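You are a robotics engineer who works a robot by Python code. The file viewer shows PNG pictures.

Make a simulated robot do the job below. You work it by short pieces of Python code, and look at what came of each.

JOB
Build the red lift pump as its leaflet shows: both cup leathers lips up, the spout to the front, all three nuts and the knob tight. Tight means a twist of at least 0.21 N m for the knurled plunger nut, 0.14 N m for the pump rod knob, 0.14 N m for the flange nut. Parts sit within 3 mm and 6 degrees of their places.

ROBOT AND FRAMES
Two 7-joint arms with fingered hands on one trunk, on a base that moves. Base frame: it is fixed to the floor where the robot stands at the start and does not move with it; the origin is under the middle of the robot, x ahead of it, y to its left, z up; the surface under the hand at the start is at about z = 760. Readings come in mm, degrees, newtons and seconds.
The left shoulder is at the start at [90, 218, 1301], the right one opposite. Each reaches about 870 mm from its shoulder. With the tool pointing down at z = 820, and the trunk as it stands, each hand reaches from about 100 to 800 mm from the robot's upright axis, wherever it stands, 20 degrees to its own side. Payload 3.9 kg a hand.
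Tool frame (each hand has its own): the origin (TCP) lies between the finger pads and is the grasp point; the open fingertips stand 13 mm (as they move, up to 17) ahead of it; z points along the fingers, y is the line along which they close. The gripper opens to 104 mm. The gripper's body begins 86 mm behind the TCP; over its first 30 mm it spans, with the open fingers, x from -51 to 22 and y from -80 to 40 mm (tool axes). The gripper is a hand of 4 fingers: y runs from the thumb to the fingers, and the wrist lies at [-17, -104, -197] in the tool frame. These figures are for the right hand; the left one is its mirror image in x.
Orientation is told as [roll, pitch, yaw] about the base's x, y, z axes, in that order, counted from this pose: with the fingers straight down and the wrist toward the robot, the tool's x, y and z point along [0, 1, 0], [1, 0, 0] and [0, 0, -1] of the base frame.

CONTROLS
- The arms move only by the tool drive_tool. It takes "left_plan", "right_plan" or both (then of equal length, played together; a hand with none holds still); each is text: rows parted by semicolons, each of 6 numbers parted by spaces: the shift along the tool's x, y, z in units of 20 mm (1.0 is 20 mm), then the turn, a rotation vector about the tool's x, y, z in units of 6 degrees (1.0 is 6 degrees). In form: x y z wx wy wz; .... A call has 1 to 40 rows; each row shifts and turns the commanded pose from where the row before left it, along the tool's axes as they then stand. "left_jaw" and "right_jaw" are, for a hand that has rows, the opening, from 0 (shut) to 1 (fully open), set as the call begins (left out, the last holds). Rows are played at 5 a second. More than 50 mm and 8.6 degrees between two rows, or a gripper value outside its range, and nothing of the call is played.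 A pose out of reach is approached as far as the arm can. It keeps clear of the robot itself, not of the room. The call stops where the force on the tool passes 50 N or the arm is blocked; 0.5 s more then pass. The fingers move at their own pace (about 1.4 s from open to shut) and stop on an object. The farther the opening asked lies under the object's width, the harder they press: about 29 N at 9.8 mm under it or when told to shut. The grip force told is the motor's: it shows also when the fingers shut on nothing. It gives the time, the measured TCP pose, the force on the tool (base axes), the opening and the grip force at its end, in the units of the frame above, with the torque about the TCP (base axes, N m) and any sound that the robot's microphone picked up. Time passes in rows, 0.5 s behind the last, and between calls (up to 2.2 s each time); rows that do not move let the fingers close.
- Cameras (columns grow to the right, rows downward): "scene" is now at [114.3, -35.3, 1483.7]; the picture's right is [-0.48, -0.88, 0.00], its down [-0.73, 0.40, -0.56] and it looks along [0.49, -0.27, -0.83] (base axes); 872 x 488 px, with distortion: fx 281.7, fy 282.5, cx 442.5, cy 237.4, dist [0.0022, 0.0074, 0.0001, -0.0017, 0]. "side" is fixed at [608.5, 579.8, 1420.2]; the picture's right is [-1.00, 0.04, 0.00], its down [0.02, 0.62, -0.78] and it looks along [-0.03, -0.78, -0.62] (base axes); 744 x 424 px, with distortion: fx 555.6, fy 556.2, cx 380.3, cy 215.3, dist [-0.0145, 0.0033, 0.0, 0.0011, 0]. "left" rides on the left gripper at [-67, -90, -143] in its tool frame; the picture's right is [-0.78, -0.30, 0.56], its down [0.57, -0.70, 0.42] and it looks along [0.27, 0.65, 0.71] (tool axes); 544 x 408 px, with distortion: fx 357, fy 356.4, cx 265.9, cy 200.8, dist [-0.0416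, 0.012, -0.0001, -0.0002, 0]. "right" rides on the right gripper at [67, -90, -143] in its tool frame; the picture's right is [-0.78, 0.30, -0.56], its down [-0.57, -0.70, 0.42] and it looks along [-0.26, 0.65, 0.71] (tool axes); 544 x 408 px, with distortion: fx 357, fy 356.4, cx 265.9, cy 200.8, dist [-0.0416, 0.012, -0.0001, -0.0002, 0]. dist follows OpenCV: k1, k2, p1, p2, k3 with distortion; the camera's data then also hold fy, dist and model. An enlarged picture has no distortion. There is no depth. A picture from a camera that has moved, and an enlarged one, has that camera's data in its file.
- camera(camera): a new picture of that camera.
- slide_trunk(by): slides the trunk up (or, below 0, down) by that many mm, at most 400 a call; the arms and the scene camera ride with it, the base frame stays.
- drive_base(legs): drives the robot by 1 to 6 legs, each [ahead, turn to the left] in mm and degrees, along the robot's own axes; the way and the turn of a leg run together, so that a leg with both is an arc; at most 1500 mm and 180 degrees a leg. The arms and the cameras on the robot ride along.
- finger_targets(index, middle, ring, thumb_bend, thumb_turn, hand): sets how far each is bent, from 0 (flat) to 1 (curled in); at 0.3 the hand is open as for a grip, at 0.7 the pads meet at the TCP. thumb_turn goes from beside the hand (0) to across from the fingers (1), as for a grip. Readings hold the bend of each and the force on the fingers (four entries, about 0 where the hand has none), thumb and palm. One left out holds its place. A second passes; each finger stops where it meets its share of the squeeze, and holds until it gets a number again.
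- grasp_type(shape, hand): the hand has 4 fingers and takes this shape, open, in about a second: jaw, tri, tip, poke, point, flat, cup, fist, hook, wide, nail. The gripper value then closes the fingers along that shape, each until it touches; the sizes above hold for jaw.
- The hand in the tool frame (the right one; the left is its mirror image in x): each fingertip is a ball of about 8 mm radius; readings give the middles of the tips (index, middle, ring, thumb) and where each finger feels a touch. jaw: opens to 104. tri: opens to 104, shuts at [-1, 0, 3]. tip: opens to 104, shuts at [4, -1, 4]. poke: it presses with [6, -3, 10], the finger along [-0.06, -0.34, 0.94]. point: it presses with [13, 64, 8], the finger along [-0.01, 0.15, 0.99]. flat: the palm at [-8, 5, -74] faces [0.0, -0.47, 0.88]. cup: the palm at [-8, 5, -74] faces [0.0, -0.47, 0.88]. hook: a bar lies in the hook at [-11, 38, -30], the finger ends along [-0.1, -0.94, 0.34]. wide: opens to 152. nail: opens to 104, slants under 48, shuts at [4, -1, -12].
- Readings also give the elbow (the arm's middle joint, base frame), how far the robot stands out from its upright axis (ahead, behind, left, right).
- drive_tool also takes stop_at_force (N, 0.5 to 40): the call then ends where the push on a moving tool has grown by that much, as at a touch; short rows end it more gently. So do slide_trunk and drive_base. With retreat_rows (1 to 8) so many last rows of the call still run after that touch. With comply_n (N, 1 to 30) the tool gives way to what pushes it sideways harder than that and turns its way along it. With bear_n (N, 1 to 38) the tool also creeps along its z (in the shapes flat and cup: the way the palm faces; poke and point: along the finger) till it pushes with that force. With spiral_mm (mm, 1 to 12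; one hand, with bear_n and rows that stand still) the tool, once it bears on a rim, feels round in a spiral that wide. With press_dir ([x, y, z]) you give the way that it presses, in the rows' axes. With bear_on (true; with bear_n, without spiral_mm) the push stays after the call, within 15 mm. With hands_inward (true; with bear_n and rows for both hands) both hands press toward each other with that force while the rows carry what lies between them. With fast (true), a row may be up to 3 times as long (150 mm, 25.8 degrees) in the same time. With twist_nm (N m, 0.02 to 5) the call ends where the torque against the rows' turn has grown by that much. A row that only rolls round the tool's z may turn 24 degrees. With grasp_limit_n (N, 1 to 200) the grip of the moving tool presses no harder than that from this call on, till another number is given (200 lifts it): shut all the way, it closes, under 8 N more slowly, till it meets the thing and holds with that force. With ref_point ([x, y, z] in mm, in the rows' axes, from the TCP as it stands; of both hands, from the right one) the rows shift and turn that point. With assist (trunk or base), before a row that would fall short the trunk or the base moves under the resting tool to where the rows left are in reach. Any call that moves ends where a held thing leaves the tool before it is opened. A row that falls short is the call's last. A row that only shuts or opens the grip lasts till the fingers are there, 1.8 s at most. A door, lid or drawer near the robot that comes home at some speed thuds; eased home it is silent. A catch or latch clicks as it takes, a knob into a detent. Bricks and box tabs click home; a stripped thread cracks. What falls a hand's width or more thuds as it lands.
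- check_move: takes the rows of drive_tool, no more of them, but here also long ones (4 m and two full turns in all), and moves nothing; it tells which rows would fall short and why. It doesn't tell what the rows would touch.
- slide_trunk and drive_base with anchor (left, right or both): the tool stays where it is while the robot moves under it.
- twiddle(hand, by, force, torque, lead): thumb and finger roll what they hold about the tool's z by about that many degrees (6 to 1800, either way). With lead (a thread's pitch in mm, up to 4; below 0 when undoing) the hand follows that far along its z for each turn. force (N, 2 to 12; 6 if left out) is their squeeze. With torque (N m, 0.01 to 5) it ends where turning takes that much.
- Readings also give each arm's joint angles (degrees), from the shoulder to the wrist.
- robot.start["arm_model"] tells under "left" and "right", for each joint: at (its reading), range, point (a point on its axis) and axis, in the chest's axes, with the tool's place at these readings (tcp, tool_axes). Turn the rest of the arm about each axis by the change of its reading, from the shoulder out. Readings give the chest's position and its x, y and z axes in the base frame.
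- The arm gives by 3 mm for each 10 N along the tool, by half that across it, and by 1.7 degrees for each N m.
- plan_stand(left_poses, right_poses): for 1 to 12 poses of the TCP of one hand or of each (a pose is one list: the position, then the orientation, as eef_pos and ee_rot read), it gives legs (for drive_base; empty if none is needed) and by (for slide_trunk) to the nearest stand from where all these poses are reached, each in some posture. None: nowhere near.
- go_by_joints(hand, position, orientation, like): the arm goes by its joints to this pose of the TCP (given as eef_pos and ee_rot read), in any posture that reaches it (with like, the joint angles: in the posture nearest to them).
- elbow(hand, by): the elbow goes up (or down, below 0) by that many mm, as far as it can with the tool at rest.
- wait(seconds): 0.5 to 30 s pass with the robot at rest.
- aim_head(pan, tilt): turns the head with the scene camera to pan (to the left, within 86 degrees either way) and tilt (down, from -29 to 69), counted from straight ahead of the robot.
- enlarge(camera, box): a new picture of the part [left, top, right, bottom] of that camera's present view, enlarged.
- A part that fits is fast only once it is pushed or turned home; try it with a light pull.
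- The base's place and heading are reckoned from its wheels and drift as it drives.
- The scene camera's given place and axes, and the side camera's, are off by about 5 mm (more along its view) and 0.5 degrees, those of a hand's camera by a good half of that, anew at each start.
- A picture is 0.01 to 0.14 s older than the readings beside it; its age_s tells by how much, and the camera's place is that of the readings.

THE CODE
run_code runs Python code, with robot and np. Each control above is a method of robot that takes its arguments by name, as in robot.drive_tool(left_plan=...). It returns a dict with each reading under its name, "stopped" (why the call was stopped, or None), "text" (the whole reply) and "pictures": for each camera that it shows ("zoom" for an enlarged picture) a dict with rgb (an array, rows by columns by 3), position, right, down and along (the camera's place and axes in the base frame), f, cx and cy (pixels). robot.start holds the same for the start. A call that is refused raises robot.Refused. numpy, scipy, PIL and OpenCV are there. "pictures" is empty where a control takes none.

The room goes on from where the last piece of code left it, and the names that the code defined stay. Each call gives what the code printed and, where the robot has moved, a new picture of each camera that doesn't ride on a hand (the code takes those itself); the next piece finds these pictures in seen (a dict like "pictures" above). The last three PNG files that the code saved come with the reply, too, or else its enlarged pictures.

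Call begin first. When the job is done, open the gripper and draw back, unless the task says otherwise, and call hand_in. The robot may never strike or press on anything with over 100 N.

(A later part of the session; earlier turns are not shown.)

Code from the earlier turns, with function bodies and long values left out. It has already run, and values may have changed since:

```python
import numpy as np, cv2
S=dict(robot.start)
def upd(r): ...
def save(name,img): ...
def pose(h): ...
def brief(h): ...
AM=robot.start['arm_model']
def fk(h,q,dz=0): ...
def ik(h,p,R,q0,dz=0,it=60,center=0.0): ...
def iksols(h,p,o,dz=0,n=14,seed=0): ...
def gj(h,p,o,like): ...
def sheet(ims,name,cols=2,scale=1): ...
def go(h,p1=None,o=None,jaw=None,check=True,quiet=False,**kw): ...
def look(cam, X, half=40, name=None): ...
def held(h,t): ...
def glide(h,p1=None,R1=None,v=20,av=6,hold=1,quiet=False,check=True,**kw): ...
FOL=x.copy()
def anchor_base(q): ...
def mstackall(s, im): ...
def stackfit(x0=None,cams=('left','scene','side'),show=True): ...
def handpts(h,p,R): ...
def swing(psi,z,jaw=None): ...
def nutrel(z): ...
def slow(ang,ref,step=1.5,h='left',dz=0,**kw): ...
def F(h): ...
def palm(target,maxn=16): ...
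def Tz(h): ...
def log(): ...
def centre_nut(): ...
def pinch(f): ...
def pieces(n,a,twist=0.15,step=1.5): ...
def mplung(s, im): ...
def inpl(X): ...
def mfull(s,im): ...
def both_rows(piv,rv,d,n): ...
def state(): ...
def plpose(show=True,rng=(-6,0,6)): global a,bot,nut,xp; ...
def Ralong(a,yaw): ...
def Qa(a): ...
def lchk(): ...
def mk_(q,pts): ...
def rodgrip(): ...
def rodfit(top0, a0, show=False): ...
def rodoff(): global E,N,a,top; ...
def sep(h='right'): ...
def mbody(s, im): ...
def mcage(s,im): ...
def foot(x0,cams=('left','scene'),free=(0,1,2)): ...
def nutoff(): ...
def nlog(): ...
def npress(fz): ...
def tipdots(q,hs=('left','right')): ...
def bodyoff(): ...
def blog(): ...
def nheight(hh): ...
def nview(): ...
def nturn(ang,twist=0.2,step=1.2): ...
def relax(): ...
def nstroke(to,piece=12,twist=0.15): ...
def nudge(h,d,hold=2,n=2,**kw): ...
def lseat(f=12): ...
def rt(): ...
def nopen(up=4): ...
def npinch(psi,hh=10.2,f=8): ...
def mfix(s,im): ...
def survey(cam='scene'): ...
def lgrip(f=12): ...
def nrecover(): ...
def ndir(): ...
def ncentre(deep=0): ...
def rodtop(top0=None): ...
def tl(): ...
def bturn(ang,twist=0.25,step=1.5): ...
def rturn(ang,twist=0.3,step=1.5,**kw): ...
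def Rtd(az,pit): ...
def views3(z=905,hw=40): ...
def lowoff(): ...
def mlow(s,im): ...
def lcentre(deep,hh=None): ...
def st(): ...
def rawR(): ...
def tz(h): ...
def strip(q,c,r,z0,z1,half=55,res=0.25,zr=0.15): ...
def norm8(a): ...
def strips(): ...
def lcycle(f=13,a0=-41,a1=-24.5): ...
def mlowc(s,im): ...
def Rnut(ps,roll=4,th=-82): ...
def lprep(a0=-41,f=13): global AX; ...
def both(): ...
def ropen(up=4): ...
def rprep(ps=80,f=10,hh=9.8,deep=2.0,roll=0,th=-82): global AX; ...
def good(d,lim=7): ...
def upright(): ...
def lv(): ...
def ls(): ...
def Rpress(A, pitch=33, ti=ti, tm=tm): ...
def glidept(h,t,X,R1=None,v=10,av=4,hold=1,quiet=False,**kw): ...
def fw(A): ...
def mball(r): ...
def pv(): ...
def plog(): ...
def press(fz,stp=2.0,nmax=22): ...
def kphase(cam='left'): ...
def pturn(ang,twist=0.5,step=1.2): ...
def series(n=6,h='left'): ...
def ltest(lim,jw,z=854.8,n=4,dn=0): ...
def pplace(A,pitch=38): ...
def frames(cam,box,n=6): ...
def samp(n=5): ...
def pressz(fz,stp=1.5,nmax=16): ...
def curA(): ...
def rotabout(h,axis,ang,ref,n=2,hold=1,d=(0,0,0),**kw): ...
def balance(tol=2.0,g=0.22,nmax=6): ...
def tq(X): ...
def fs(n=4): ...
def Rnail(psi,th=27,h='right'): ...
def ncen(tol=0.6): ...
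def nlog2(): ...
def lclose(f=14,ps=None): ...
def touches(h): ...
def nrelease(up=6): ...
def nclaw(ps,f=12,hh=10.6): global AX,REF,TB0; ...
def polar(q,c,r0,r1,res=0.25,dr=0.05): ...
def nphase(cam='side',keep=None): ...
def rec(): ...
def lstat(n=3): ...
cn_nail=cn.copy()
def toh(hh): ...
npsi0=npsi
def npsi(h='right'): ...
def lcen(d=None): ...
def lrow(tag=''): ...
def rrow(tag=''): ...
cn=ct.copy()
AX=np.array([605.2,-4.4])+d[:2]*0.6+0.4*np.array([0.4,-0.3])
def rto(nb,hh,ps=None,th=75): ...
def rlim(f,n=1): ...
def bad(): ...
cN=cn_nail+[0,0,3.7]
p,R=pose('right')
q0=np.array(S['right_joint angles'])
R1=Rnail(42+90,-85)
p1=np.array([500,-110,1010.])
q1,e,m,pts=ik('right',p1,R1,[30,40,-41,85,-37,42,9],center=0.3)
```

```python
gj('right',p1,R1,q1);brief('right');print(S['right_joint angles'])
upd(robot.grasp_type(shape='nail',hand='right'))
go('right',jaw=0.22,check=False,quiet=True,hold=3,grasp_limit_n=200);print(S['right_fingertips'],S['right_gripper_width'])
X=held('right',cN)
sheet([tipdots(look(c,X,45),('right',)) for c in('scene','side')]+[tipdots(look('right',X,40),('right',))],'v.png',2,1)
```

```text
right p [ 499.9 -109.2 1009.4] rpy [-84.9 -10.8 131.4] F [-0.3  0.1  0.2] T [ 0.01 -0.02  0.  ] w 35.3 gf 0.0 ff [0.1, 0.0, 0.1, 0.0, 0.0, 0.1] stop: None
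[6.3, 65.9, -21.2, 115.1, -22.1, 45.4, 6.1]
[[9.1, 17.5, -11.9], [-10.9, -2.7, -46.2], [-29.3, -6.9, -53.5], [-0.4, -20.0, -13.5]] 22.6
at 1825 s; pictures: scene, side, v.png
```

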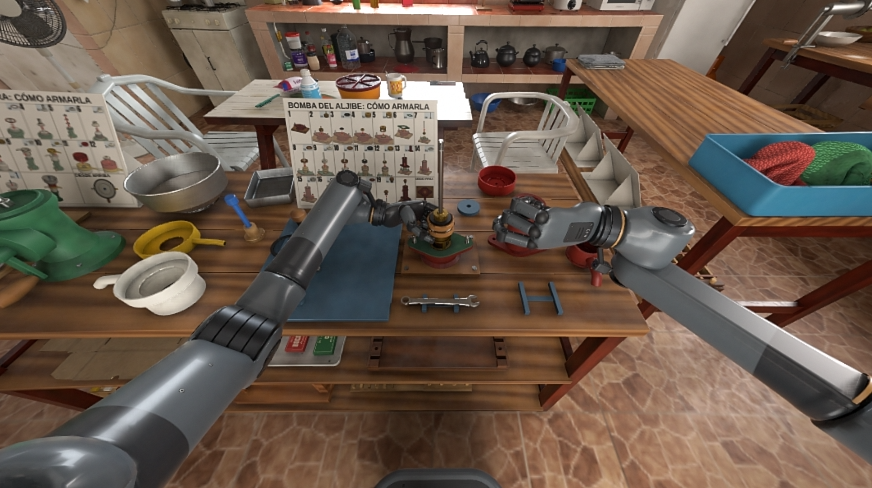

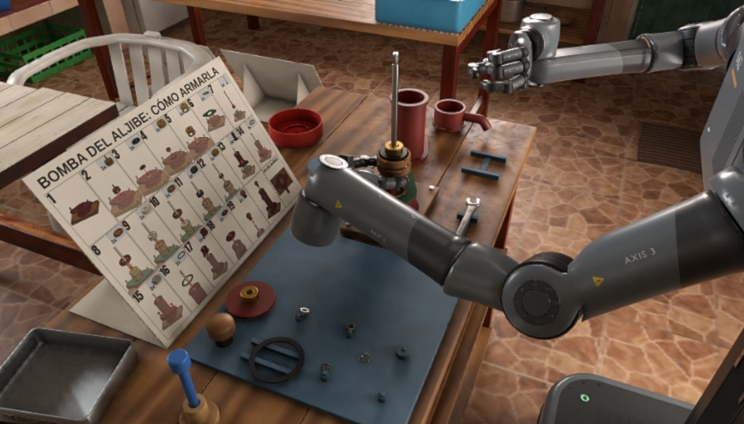

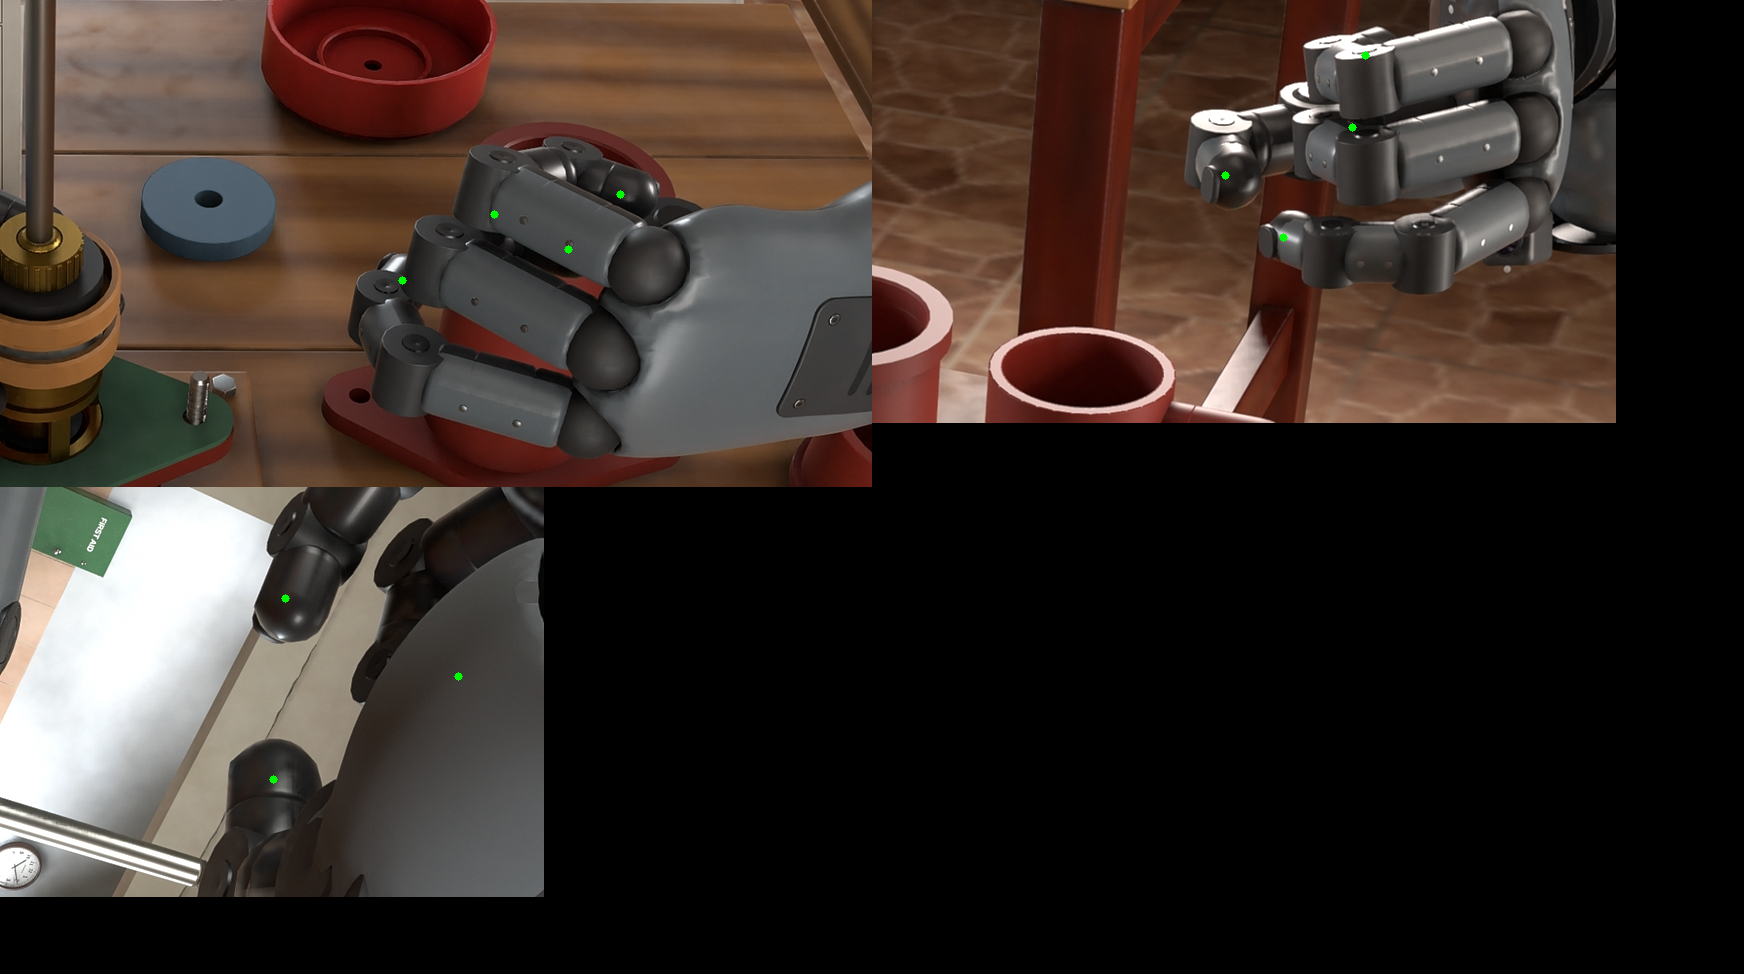

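```python
npsi=npsi0;cn=cN.copy()
go('right',jaw=0.42,check=False,quiet=True,hold=1)
d=tl();lcen(d)
go('left',jaw=0.1,check=False,grasp_limit_n=20,hold=3,quiet=True);lrow('L')
d=tl();AX=np.array([605.3,-4.5])+d[:2]
R1=Rnail(45+90,-85)
glidept('right',cn,np.r_[AX-fw(45)[:2]*60,FOL[2]+45],R1,v=15,av=4)
glidept('right',cn,np.r_[AX,FOL[2]+26],R1,v=6,av=4,stop_at_force=4)
print(S['right_elbow']);tl()
sheet(views3(905,60),'v.png',2,0.9)
```

```text
top [-1.7  0.1 -0.1]
   L z 855.7 F [1.  0.3 0.6] ff 19.3 18.5 gf 20.0 w 33.2 sep 50.4 [[16.3, -15.1, 10.5], [-18.9, 16.4, 8.7]]
   top [-2.4 -0.1 -0. ]
  at [561.8 -47.5 944.3] F [-0.3 -0.7  0.9] [24.8, 51.0, -38.8, 95.6, -27.1, 47.0, 2.2] 
  at [602.4  -4.  926.9] F [ 0.4 -0.2  0.1] [32.7, 41.9, -43.9, 84.0, -27.5, 47.0, 0.5] 
[69.0, -451.1, 941.7]
   top [-2.4 -0.3 -0. ]
at 1837 s; pictures: scene, side, v.png
```

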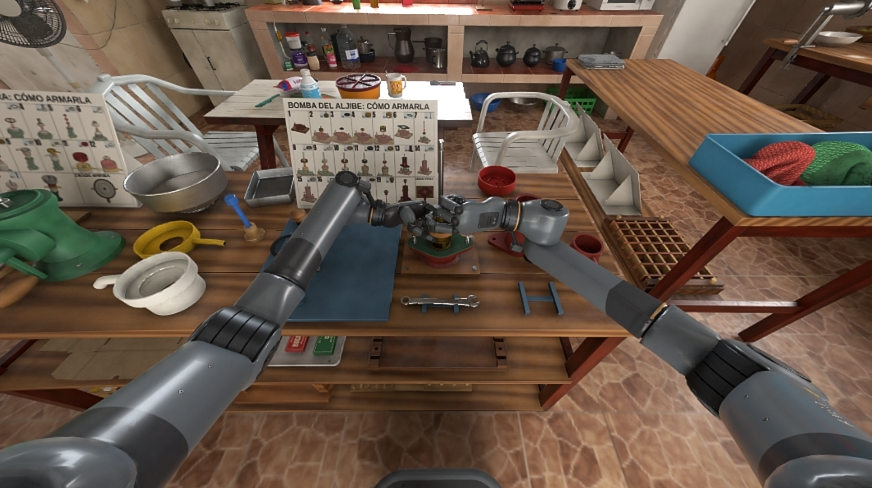

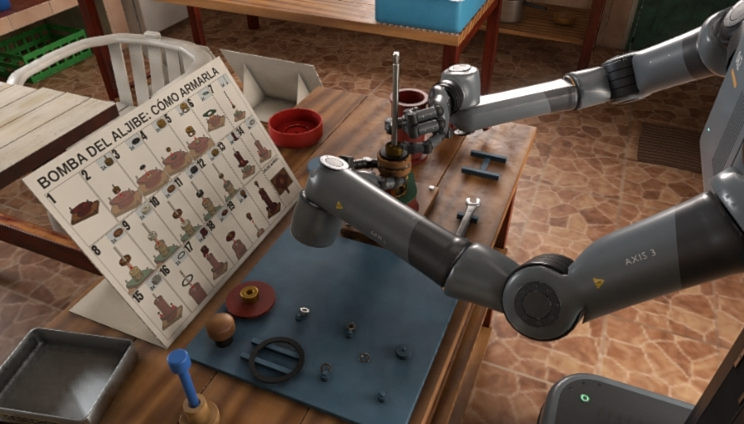

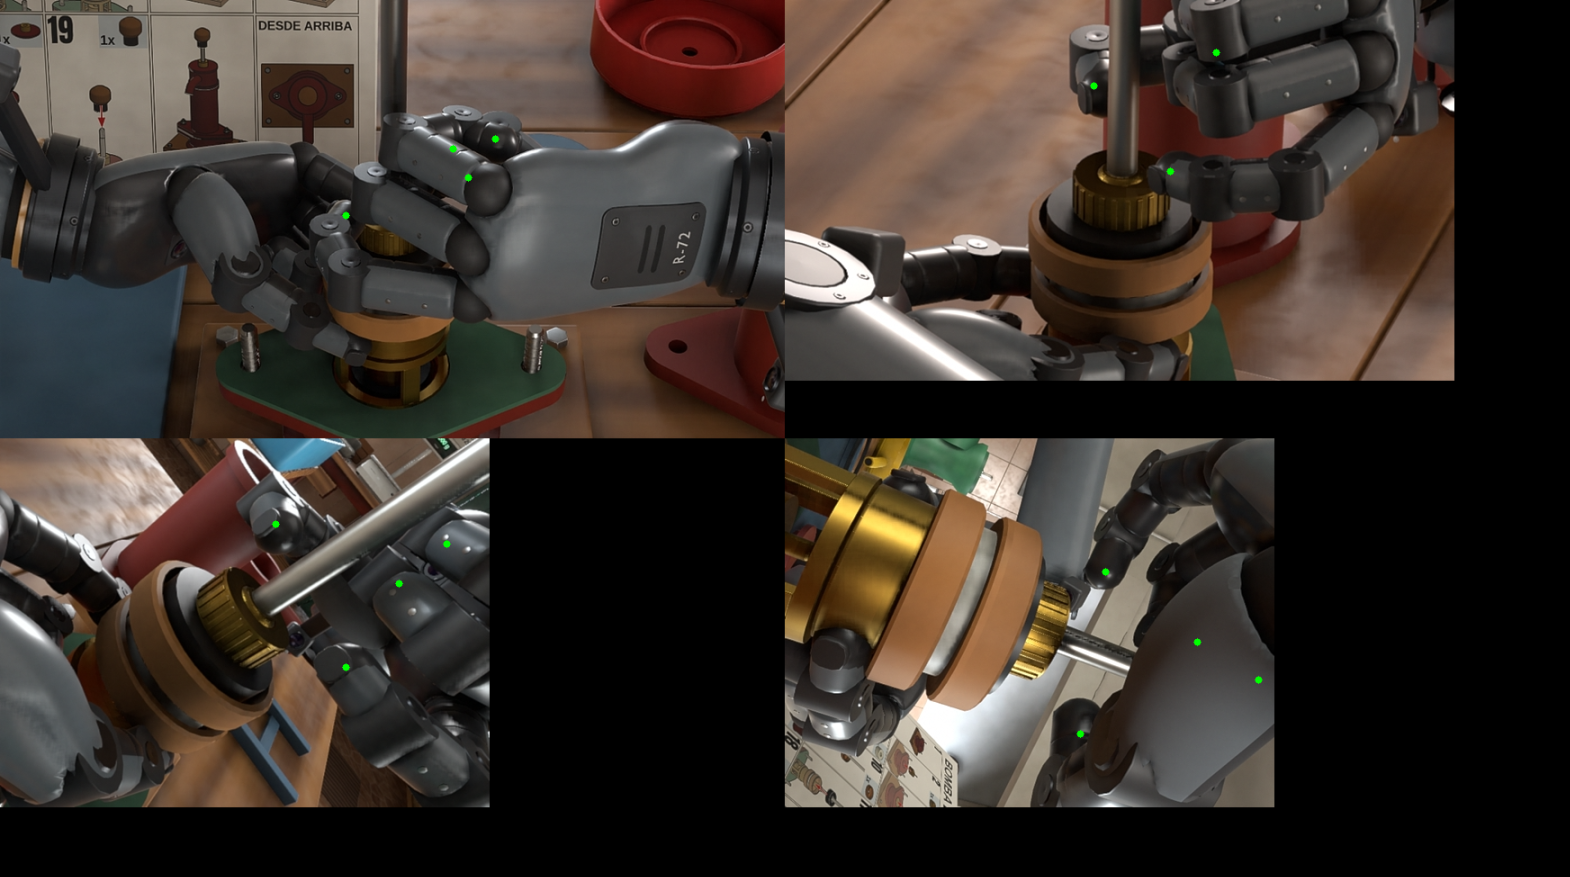

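```python
def rgo(X,tol=0.6):
    for k in range(5):
        e=X-held('right',cn)
        if np.linalg.norm(e)<tol: break
        f=nudge('right',e*0.8,n=max(2,int(np.linalg.norm(e)/2)),hold=1)
        if f[2]>1.8: break
go('right',jaw=0.34,check=False,quiet=True,hold=1)
glidept('right',cn,np.r_[AX,FOL[2]+12],R1,v=4,av=4,stop_at_force=3)
rgo(np.r_[AX,FOL[2]+8.8]);rrow('open')
sheet(views3(907,28),'v0.png',2,0.8)
go('right',jaw=0.02,check=False,quiet=True,hold=2,grasp_limit_n=6);rrow('6N')
upd(robot.wait(seconds=0.5));rrow('wait');lrow('L');tl()
sheet(views3(907,28),'v.png',2,0.9)
```

```text
at [603.1  -3.4 911.6] F [0.5 1.3 0.8] [32.0, 40.8, -44.2, 82.1, -27.4, 47.9, -1.3] 
   open psi 135.0 F(e,n,z) [0.1, 0.7, 0.5] Tz 0.01 ff 0.0 0.0 gf 0.0 w 34.7 tips [[10.0, 24.2, -12.2], [0.4, -25.9, -13.0]] c [-0.4, -0.0, 8.3] touch [] 
   6N psi 135.0 F(e,n,z) [-0.2, 1.7, 0.1] Tz -0.02 ff 2.9 0.1 gf 5.9 w 26.5 tips [[9.3, 19.1, -11.7], [0.2, -21.9, -12.7]] c [-0.0, 0.9, 8.4] touch [[14.8, -1.6, 11.3]] 
   wait psi 135.0 F(e,n,z) [0.2, 3.9, -0.0] Tz -0.04 ff 6.6 0.1 gf 6.4 w 23.6 tips [[9.3, 19.1, -11.7], [-0.4, -20.4, -13.5]] c [-0.0, 1.1, 8.8] touch [[15.1, -2.6, 12.8]] 
   L z 856.0 F [5.3 3.4 1.4] ff 22.7 21.3 gf 20.1 w 30.9 sep 53.9 [[19.6, -14.8, 11.2], [-16.6, 17.7, 7.2]]
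   top [0.9 5.4 0.5]
at 1845 s; pictures: scene, side, v0.png, v.png
```

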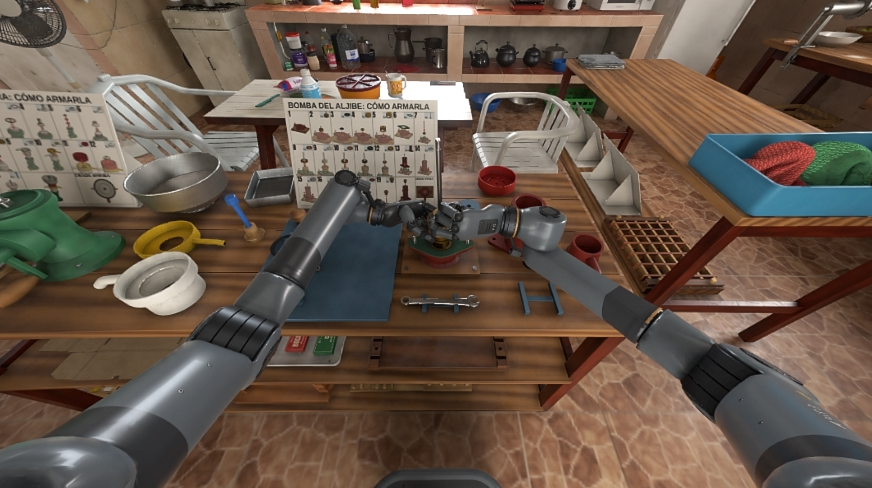

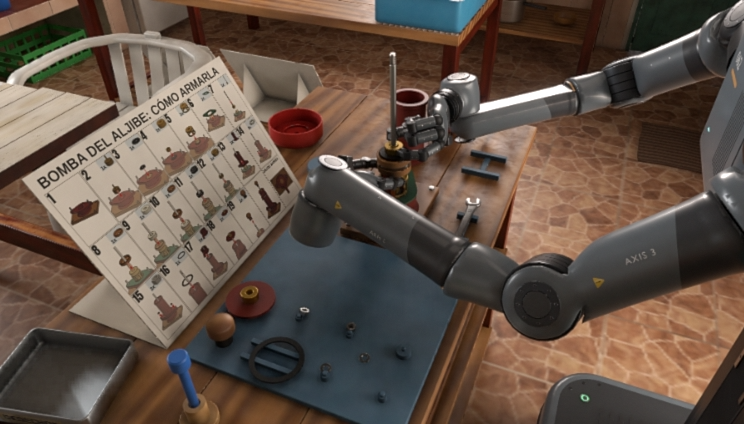

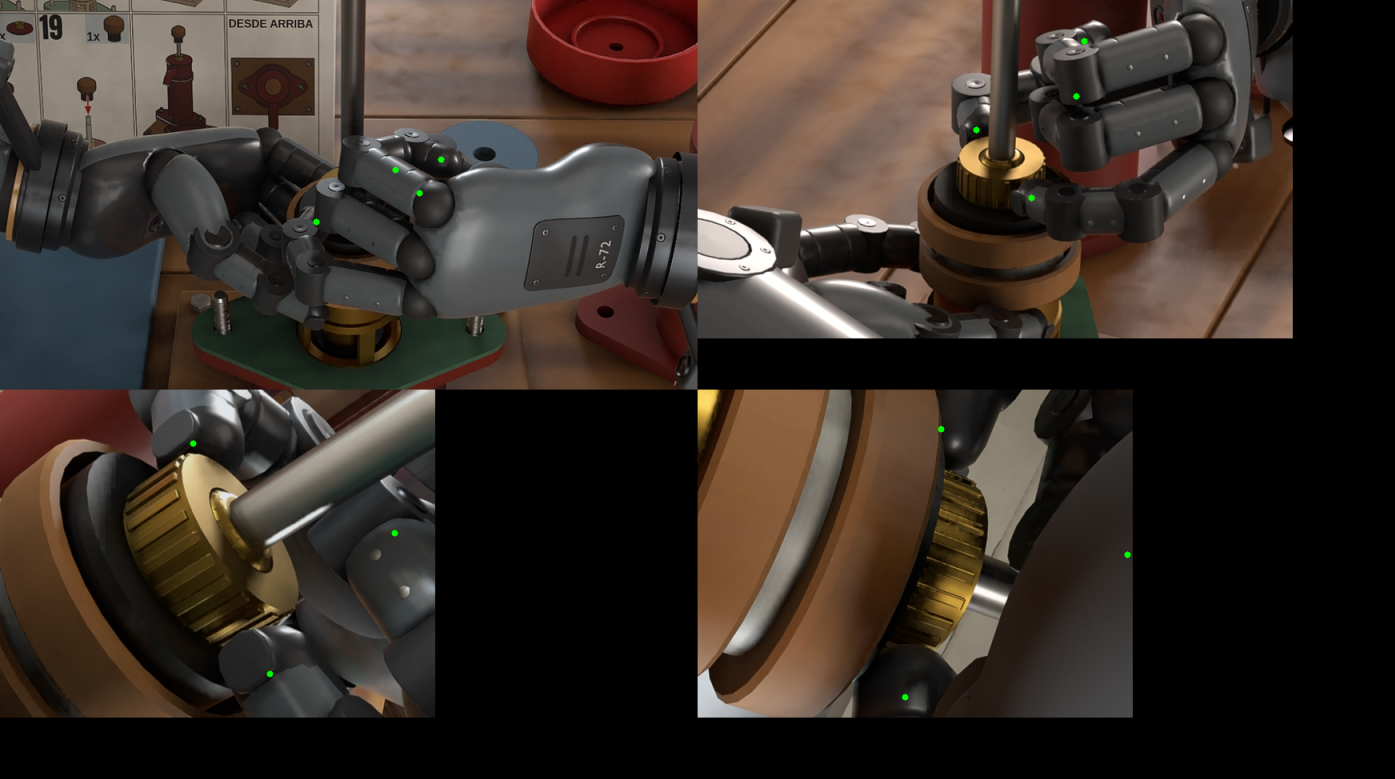

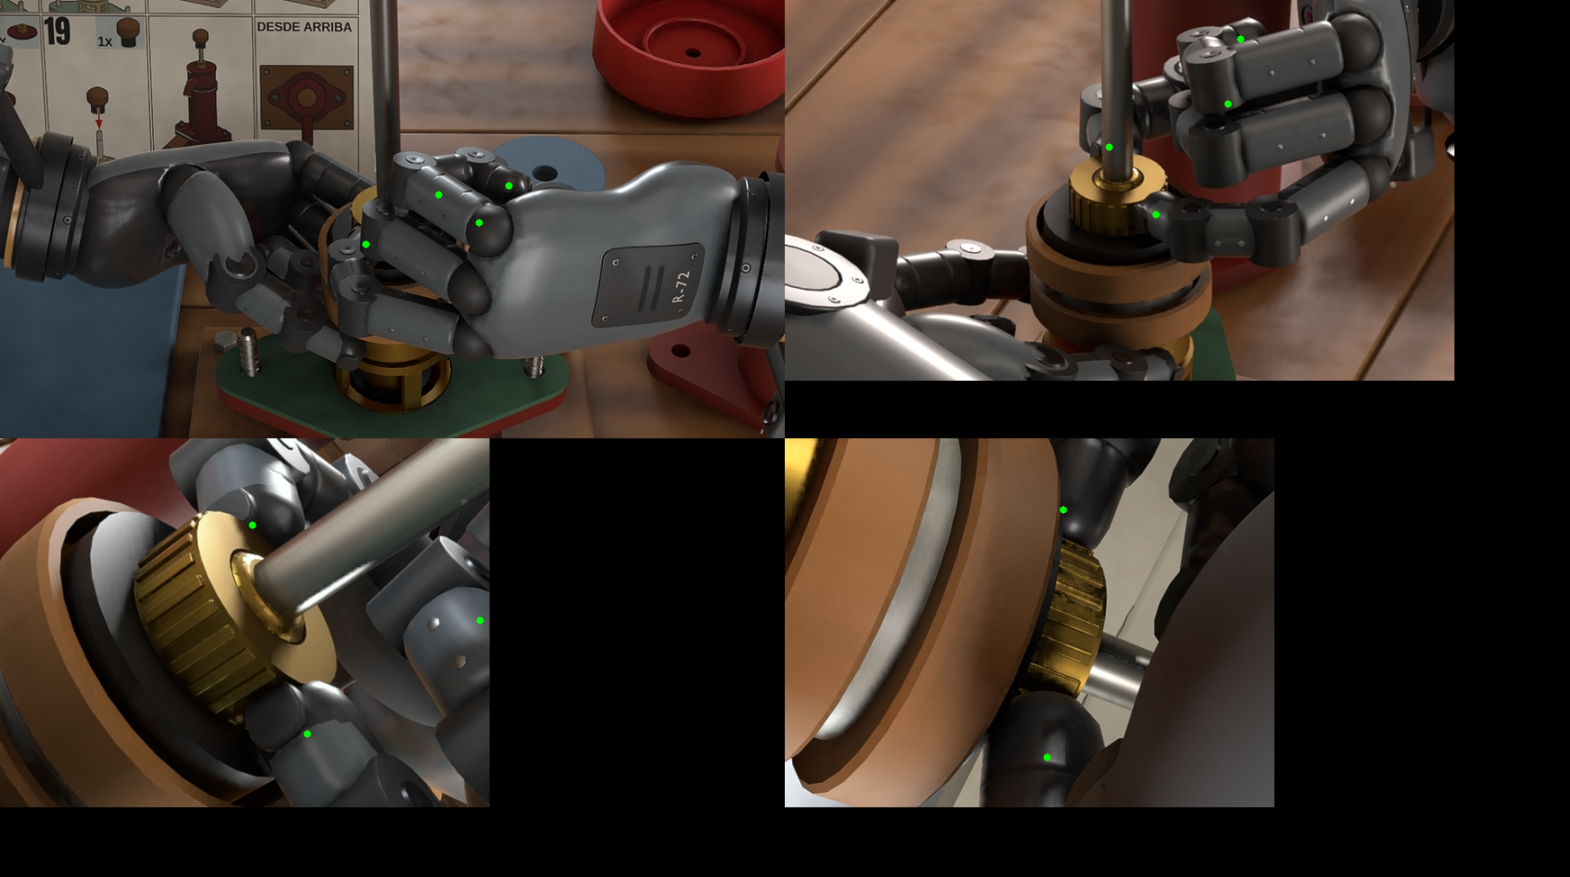

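```python
go('right',jaw=0.33,check=False,quiet=True,hold=2);d0=tl()
AX=np.array([605.3,-4.5])+np.array([-1.9,0.1])
rgo(np.r_[AX,FOL[2]+8.8]);rrow('open')
for k in range(9):
    f=nudge('right',fw(45)*2.0,n=2,hold=1);rrow('adv');d=tl()
    if f@fw(45)<-1.5 or (d-d0)@fw(45)>2.5: break
print(S['right_fingertips'],S['right_bend'])
sheet(views3(915,35),'v.png',2,0.9)
```

```text
top [-12.6  -4.7   0.7]
   open psi 135.5 F(e,n,z) [-0.4, 0.3, -0.1] Tz 0.04 ff 0.1 0.1 gf 0.0 w 34.5 tips [[8.9, 22.9, -11.9], [0.6, -26.0, -12.9]] c [-0.3, 0.2, 8.7] touch [] 
   adv psi 135.5 F(e,n,z) [-0.1, 0.1, 0.5] Tz 0.02 ff 0.0 0.0 gf 0.0 w 34.5 tips [[8.9, 22.9, -11.9], [0.6, -26.0, -12.9]] c [-0.2, -1.0, 9.5] touch [] 
   top [-12.8  -5.3   0.7]
   adv psi 135.5 F(e,n,z) [-0.1, 0.3, -0.5] Tz -0.00 ff 0.0 0.1 gf 0.0 w 34.5 tips [[8.9, 22.9, -11.9], [0.6, -26.0, -12.9]] c [0.1, -3.7, 8.1] touch [[2.3, 7.7, 27.6]] 
   top [-10.4  -3.5   0.6]
   adv psi 135.5 F(e,n,z) [0.4, 0.8, 0.6] Tz 0.04 ff 0.0 0.1 gf 0.0 w 34.5 tips [[8.9, 22.9, -11.9], [0.6, -26.0, -12.9]] c [-0.7, -5.4, 9.3] touch [[0.2, 6.3, 28.3]] 
   top [-7.8 -1.6  0.3]
[[8.9, 22.9, -11.9], [-11.0, -2.6, -45.8], [-29.4, -6.5, -54.0], [0.6, -26.0, -12.9]] [0.69, 0.93, 0.95, 0.49, 1.0]
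at 1852 s; pictures: scene, side, v.png
```

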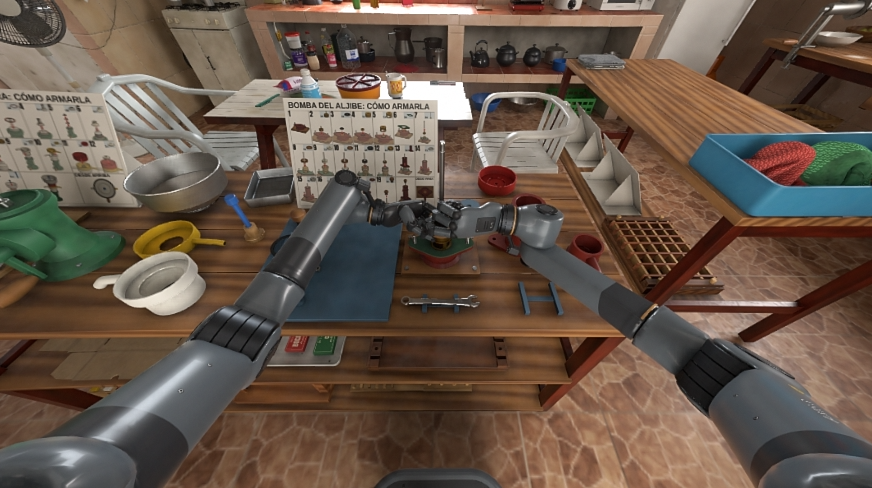

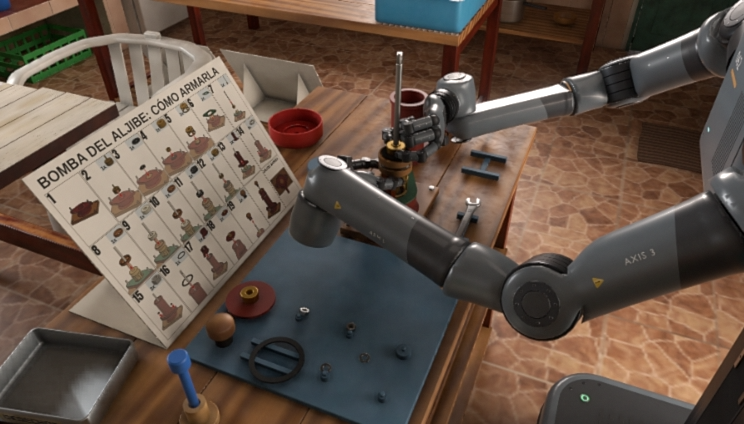

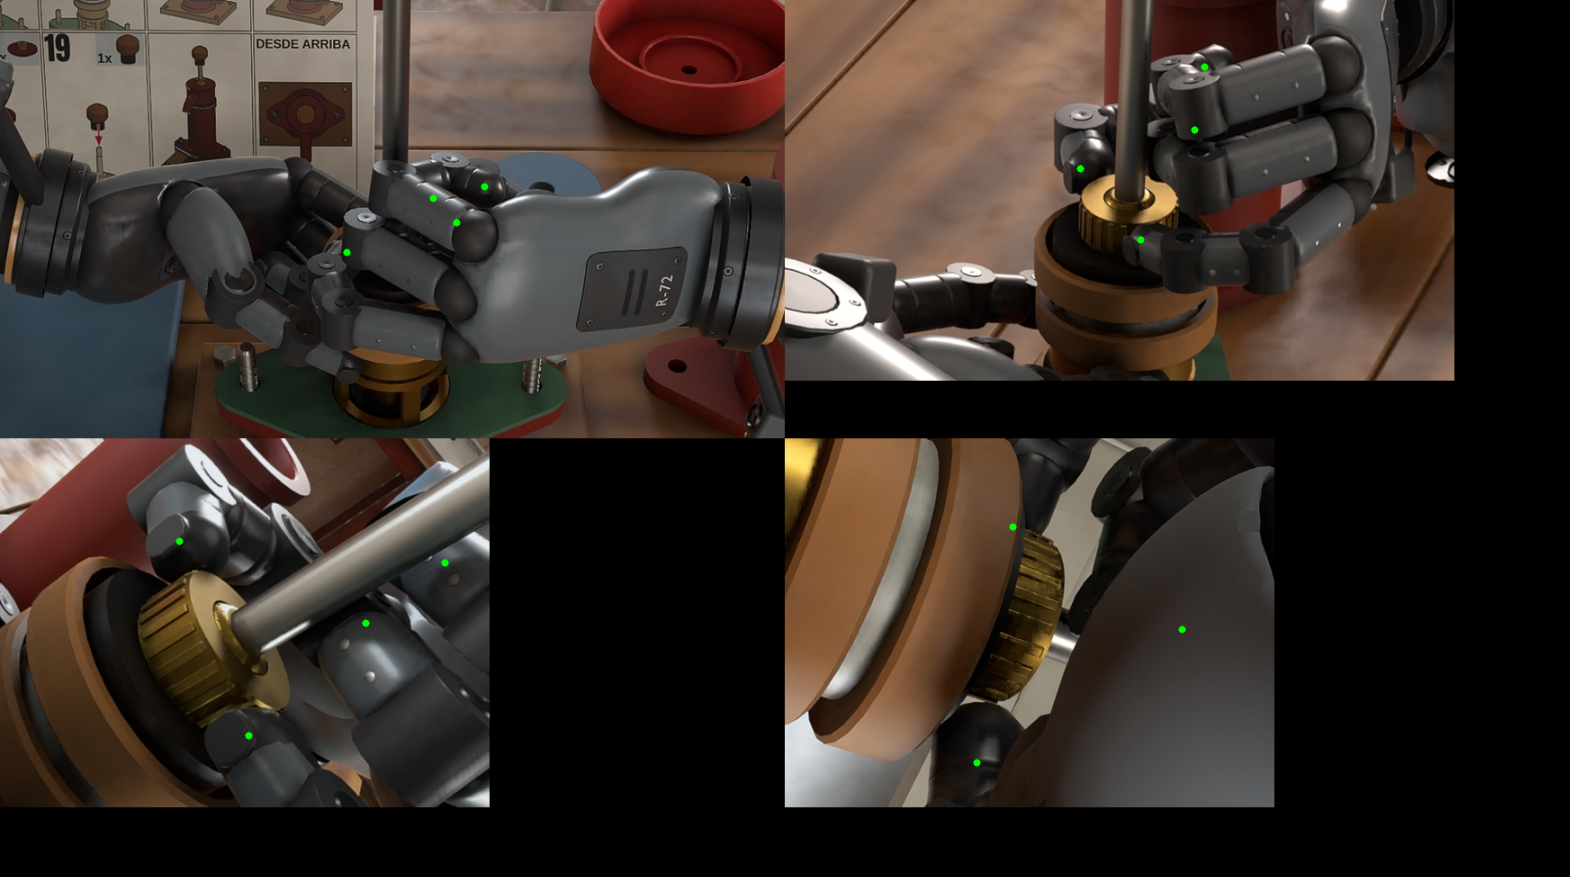

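```python
nudge('right',-fw(45)*4.0,n=2,hold=1)
go('left',jaw=0.52,check=False,quiet=True,hold=3)
d=tl();lcen(d)
go('left',jaw=0.1,check=False,grasp_limit_n=18,hold=3,quiet=True);lrow('L')
d=tl();AX=np.array([605.3,-4.5])+d[:2]
rgo(np.r_[AX+fw(45)[:2]*6.0,FOL[2]+8.8]);rrow('at');print(S['right_finger forces']);tl()
survey('side')
sheet(views3(905,45),'v.png',2,0.8)
```

```text
top [-1.9 -2.4 -0. ]
   L z 853.8 F [0.9 1.6 0.7] ff 15.2 15.6 gf 18.4 w 36.2 sep 53.4 [[19.5, -19.9, 7.5], [-16.6, 11.8, 7.8]]
   top [-1.9 -2.4 -0.1]
   at psi 135.5 F(e,n,z) [0.1, 0.8, -0.8] Tz -0.01 ff 0.0 0.1 gf 0.2 w 34.7 tips [[8.9, 22.9, -11.9], [0.6, -26.0, -12.9]] c [-0.3, -5.7, 7.8] touch [] 
[0.0, 0.0, 0.1, 0.1, 0.1, 0.0]
   top [-1.8 -2.5 -0.1]
  anchor (array([ 2.2,  2.5, -0. ]), 12, 0.09)
  gasket [ 1.   1.6 -0.1] 52 0.08
  cage [-0.9 -0.6] 14 0.24
  plunger [-0.5  0.5] 61 0.16
at 1864 s; pictures: scene, side, v.png
```

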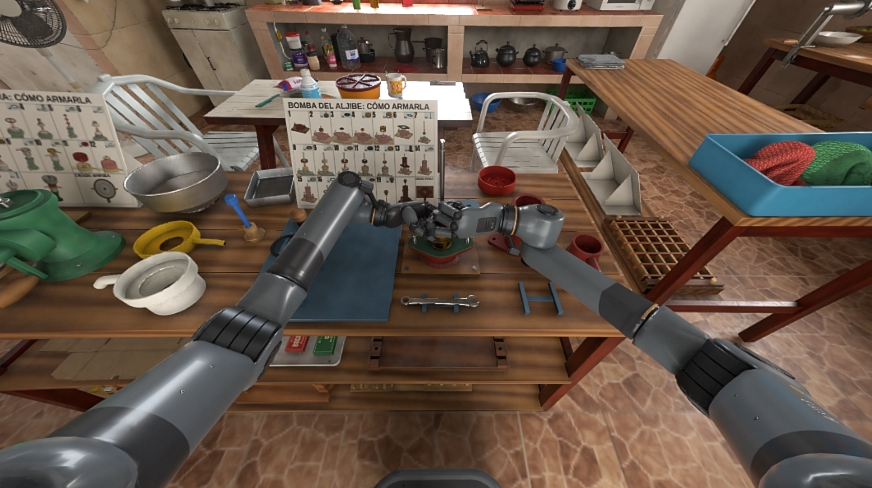

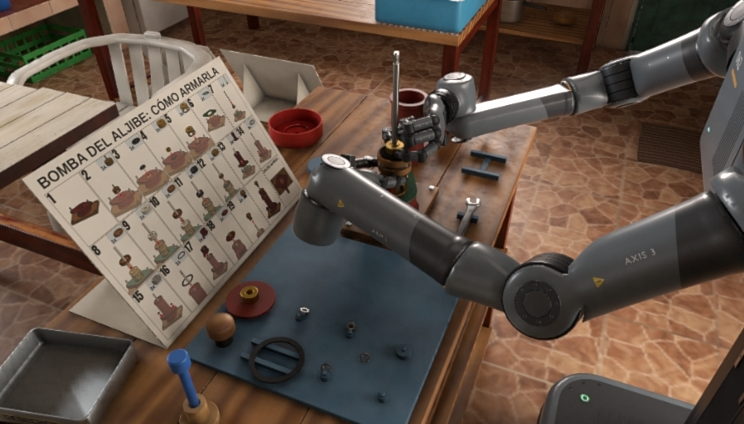

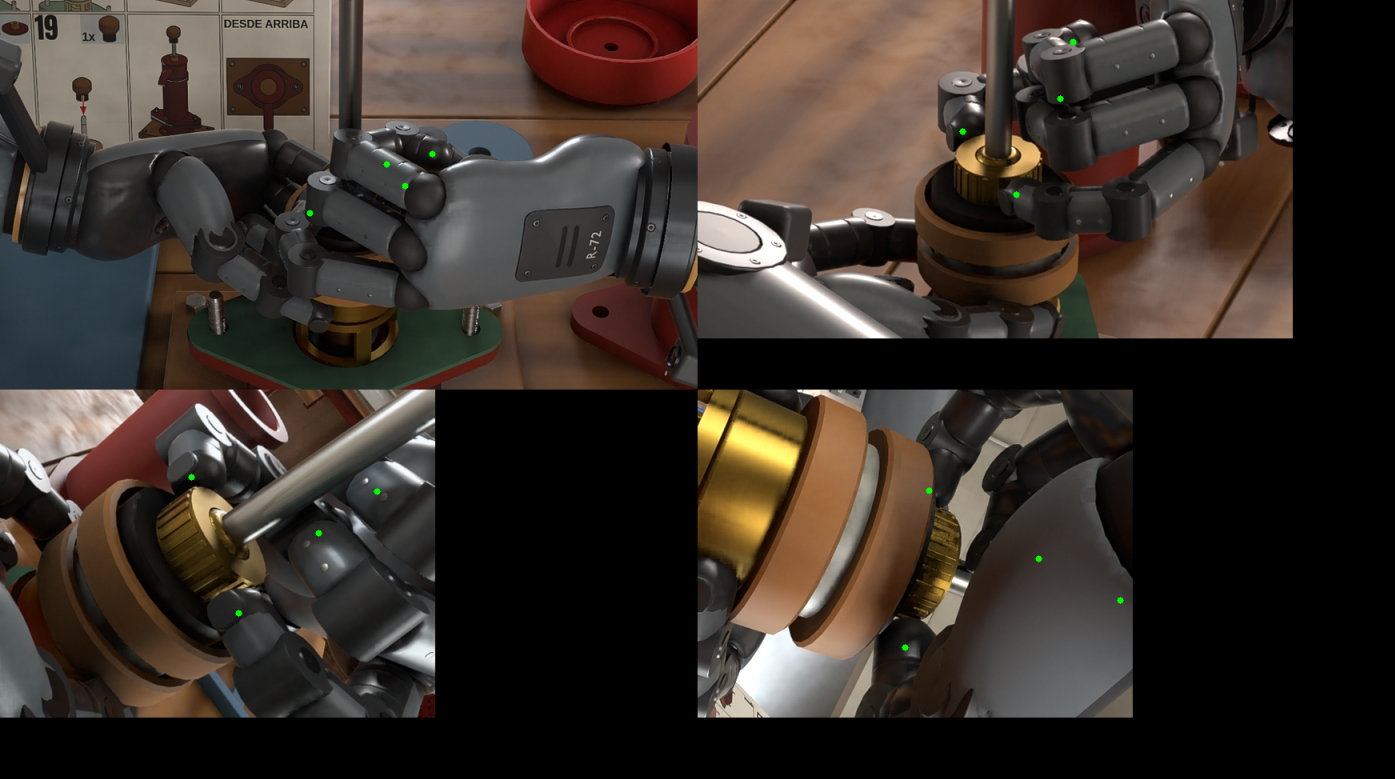

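```python
def rrow(tag=''):
    ft=np.array(S['right_fingertips']);p,R=pose('right');ps=npsi();ff=S['right_finger forces']
    o=np.r_[AX,FOL[2]];enh=lambda x:[round(float(v),1) for v in((x-o)@fw(ps),(x-o)@fw(ps+90),(x-o)[2])]
    f=F('right')
    print('  ',tag,'psi %.1f'%ps,'F(e,n,z)',[round(float(v),1) for v in(f@fw(ps),f@fw(ps+90),f[2])],'Tz %.2f'%tq(np.r_[AX,909])[2],'LTz %.2f'%tz('left'),'ff',ff[0],ff[1],ff[2],ff[4],'gf',S['right_finger_force'],'w',S['right_gripper_width'],'tipz',ft[:,2].tolist(),'c',enh(held('right',cn)),'touch',[enh(p+R@t) for t in touches('right')],'L',S['left_finger forces'][0],S['left_gripper_width'],(S['stopped'] or '')[:60])
for k in range(4):
    nudge('right',fw(45)*1.0+[0,0,0.2],n=1,hold=1);rrow('adv')
    if len(touches('right')): break
tl()
go('right',jaw=0.02,check=False,quiet=True,hold=2,grasp_limit_n=6);rrow('6N')
upd(robot.wait(seconds=0.5));rrow('wait');tl()
sheet(views3(907,28),'v.png',2,0.9)
```

```text
adv psi 135.5 F(e,n,z) [-0.1, 0.3, -0.5] Tz -0.01 LTz -0.03 ff 0.1 0.0 0.0 0.1 gf 0.0 w 34.7 tipz [-11.9, -44.5, -54.0, -12.9] c [-0.6, -5.5, 9.1] touch [] L 15.6 35.8 
   adv psi 135.3 F(e,n,z) [0.1, 0.1, 0.1] Tz 0.03 LTz -0.05 ff 0.1 0.1 0.0 0.0 gf 0.0 w 34.7 tipz [-11.9, -44.5, -54.0, -12.9] c [-0.3, -7.4, 9.0] touch [] L 15.6 35.8 
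   adv psi 135.4 F(e,n,z) [0.2, 1.7, 0.1] Tz 0.00 LTz -0.04 ff 0.0 1.7 0.0 0.1 gf 0.1 w 34.7 tipz [-11.9, -45.6, -54.0, -12.9] c [-0.7, -8.0, 8.8] touch [[0.3, 3.5, 27.3]] L 15.8 35.8 
   top [-1.5 -2.   0. ]
   6N psi 135.4 F(e,n,z) [0.8, 0.6, 0.3] Tz 0.00 LTz 0.03 ff 5.4 0.0 0.0 4.0 gf 6.1 w 25.3 tipz [-11.8, -51.4, -59.9, -13.2] c [0.7, -9.4, 8.1] touch [[15.5, -5.2, 8.2], [-14.8, -4.2, 9.2]] L 16.3 33.6 
   wait psi 135.4 F(e,n,z) [1.3, -0.6, 0.2] Tz 0.01 LTz -0.00 ff 5.9 0.1 0.1 4.4 gf 6.3 w 24.8 tipz [-11.8, -56.2, -63.7, -12.8] c [0.5, -9.2, 8.1] touch [[14.9, -5.8, 7.7], [-14.4, -4.0, 8.6]] L 16.4 33.6 
   top [-1.5 -2.2 -0.1]
at 1867 s; pictures: scene, side, v.png
```

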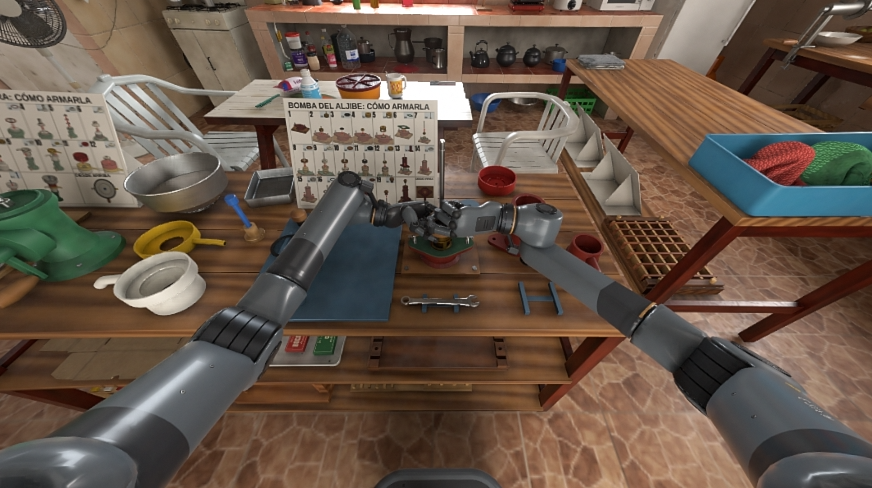

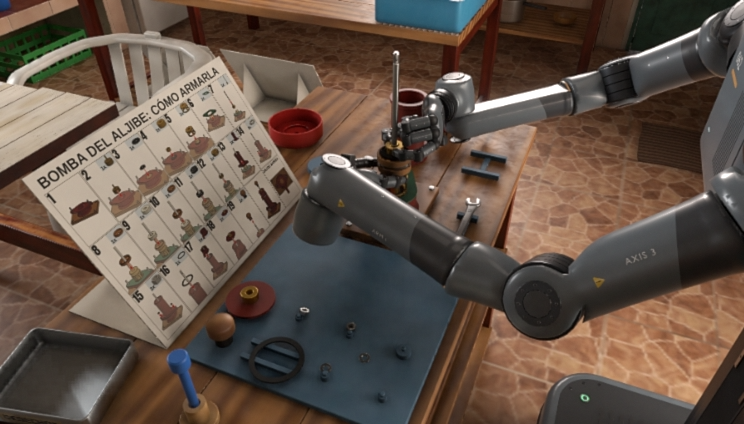

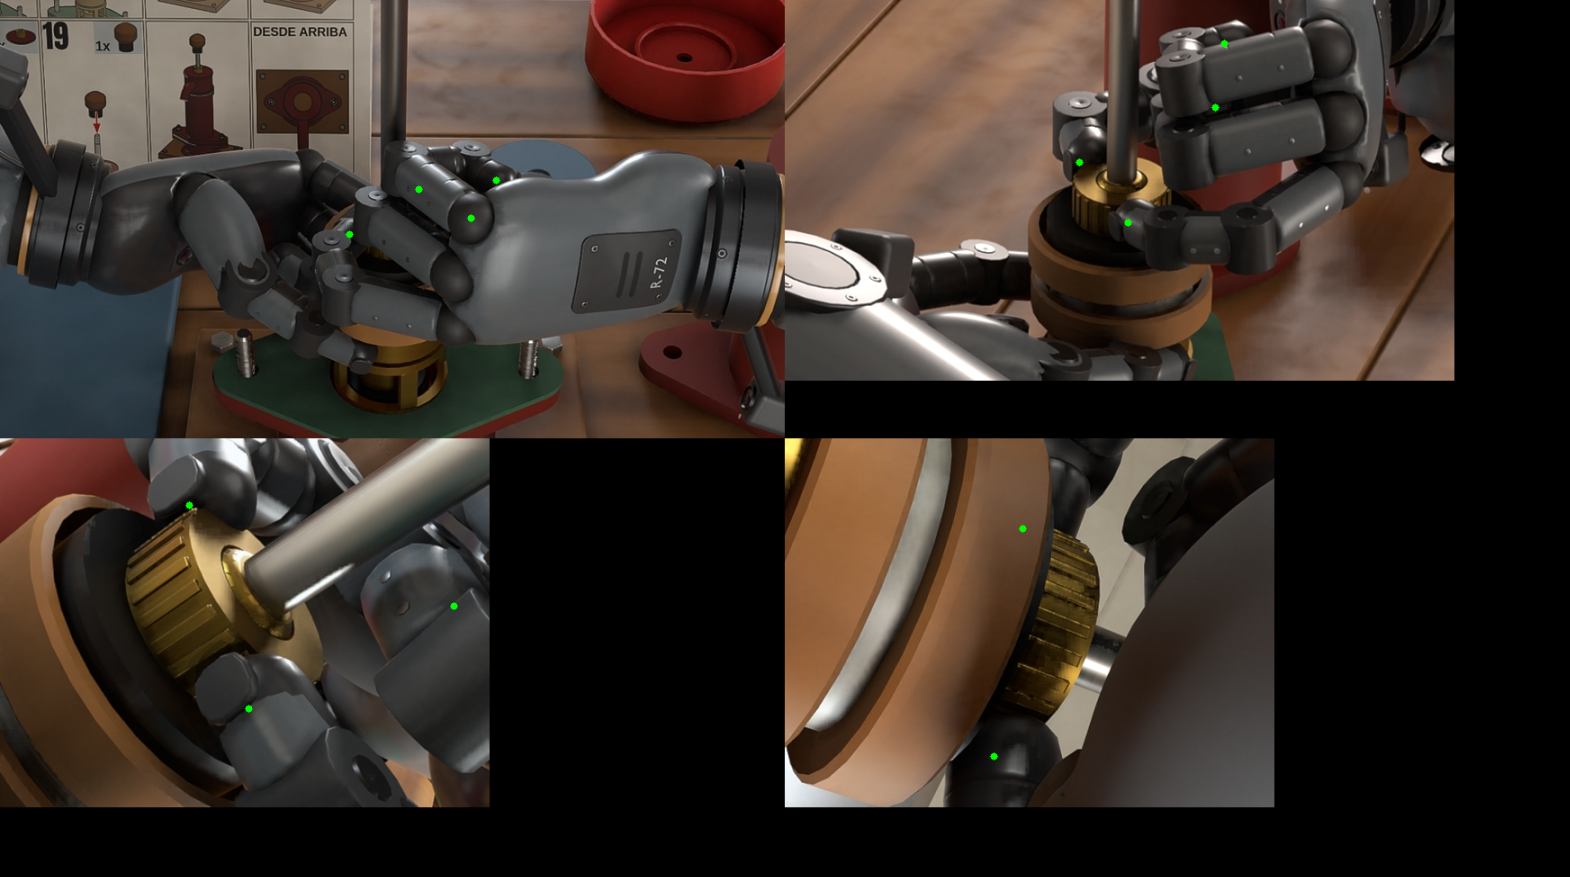

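```python
def bad():
    f=F('right');t=touches('right')
    return S['right_gripper_width']<14 or np.linalg.norm(f)>9 or S['right_finger_force']<3
for f in(10,14,18,22):
    rlim(f);rrow('%d N'%f)
    if bad(): print('bad');rlim(4);break
else:
    upd(robot.wait(seconds=0.5));rrow('wait')
tl()
sheet(views3(907,28),'v.png',2,0.8)
```

```text
10 N psi 135.4 F(e,n,z) [1.4, 0.3, -0.0] Tz 0.06 LTz -0.02 ff 7.1 0.0 0.0 6.0 gf 10.2 w 21.0 tipz [-13.1, -57.6, -63.4, -13.9] c [0.5, -8.8, 8.2] touch [[12.9, -9.6, 10.3], [-14.4, -6.6, 9.7]] L 16.5 32.9 
   14 N psi 135.5 F(e,n,z) [1.8, 1.1, -0.1] Tz 0.07 LTz -0.00 ff 11.2 0.0 0.0 9.7 gf 14.2 w 19.8 tipz [-13.1, -57.6, -64.0, -13.5] c [0.3, -8.5, 8.6] touch [[12.3, -10.8, 10.9], [-15.2, -6.8, 9.7]] L 16.6 32.9 
   18 N psi 135.5 F(e,n,z) [1.9, 1.8, 0.2] Tz 0.04 LTz -0.04 ff 14.0 0.1 0.1 12.9 gf 18.1 w 19.0 tipz [-13.1, -57.6, -64.0, -13.5] c [0.4, -8.3, 8.6] touch [[12.5, -11.2, 10.2], [-14.6, -7.7, 10.0]] L 16.8 32.9 
   22 N psi 135.5 F(e,n,z) [2.0, 1.8, 0.2] Tz 0.09 LTz -0.03 ff 17.4 0.1 0.1 16.2 gf 21.8 w 19.0 tipz [-13.1, -57.6, -64.0, -13.2] c [0.4, -8.4, 8.6] touch [[12.1, -11.2, 11.7], [-14.0, -7.9, 10.6]] L 17.1 32.6 
   wait psi 135.6 F(e,n,z) [2.1, 1.9, 0.2] Tz 0.10 LTz -0.05 ff 17.8 0.0 0.0 16.7 gf 22.0 w 18.4 tipz [-11.3, -57.6, -64.0, -13.2] c [0.4, -8.3, 8.6] touch [[12.6, -12.0, 11.8], [-14.8, -6.9, 10.4]] L 18.0 32.4 
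   top [-0.4 -1.7 -0. ]
at 1869 s; pictures: scene, side, v.png
```

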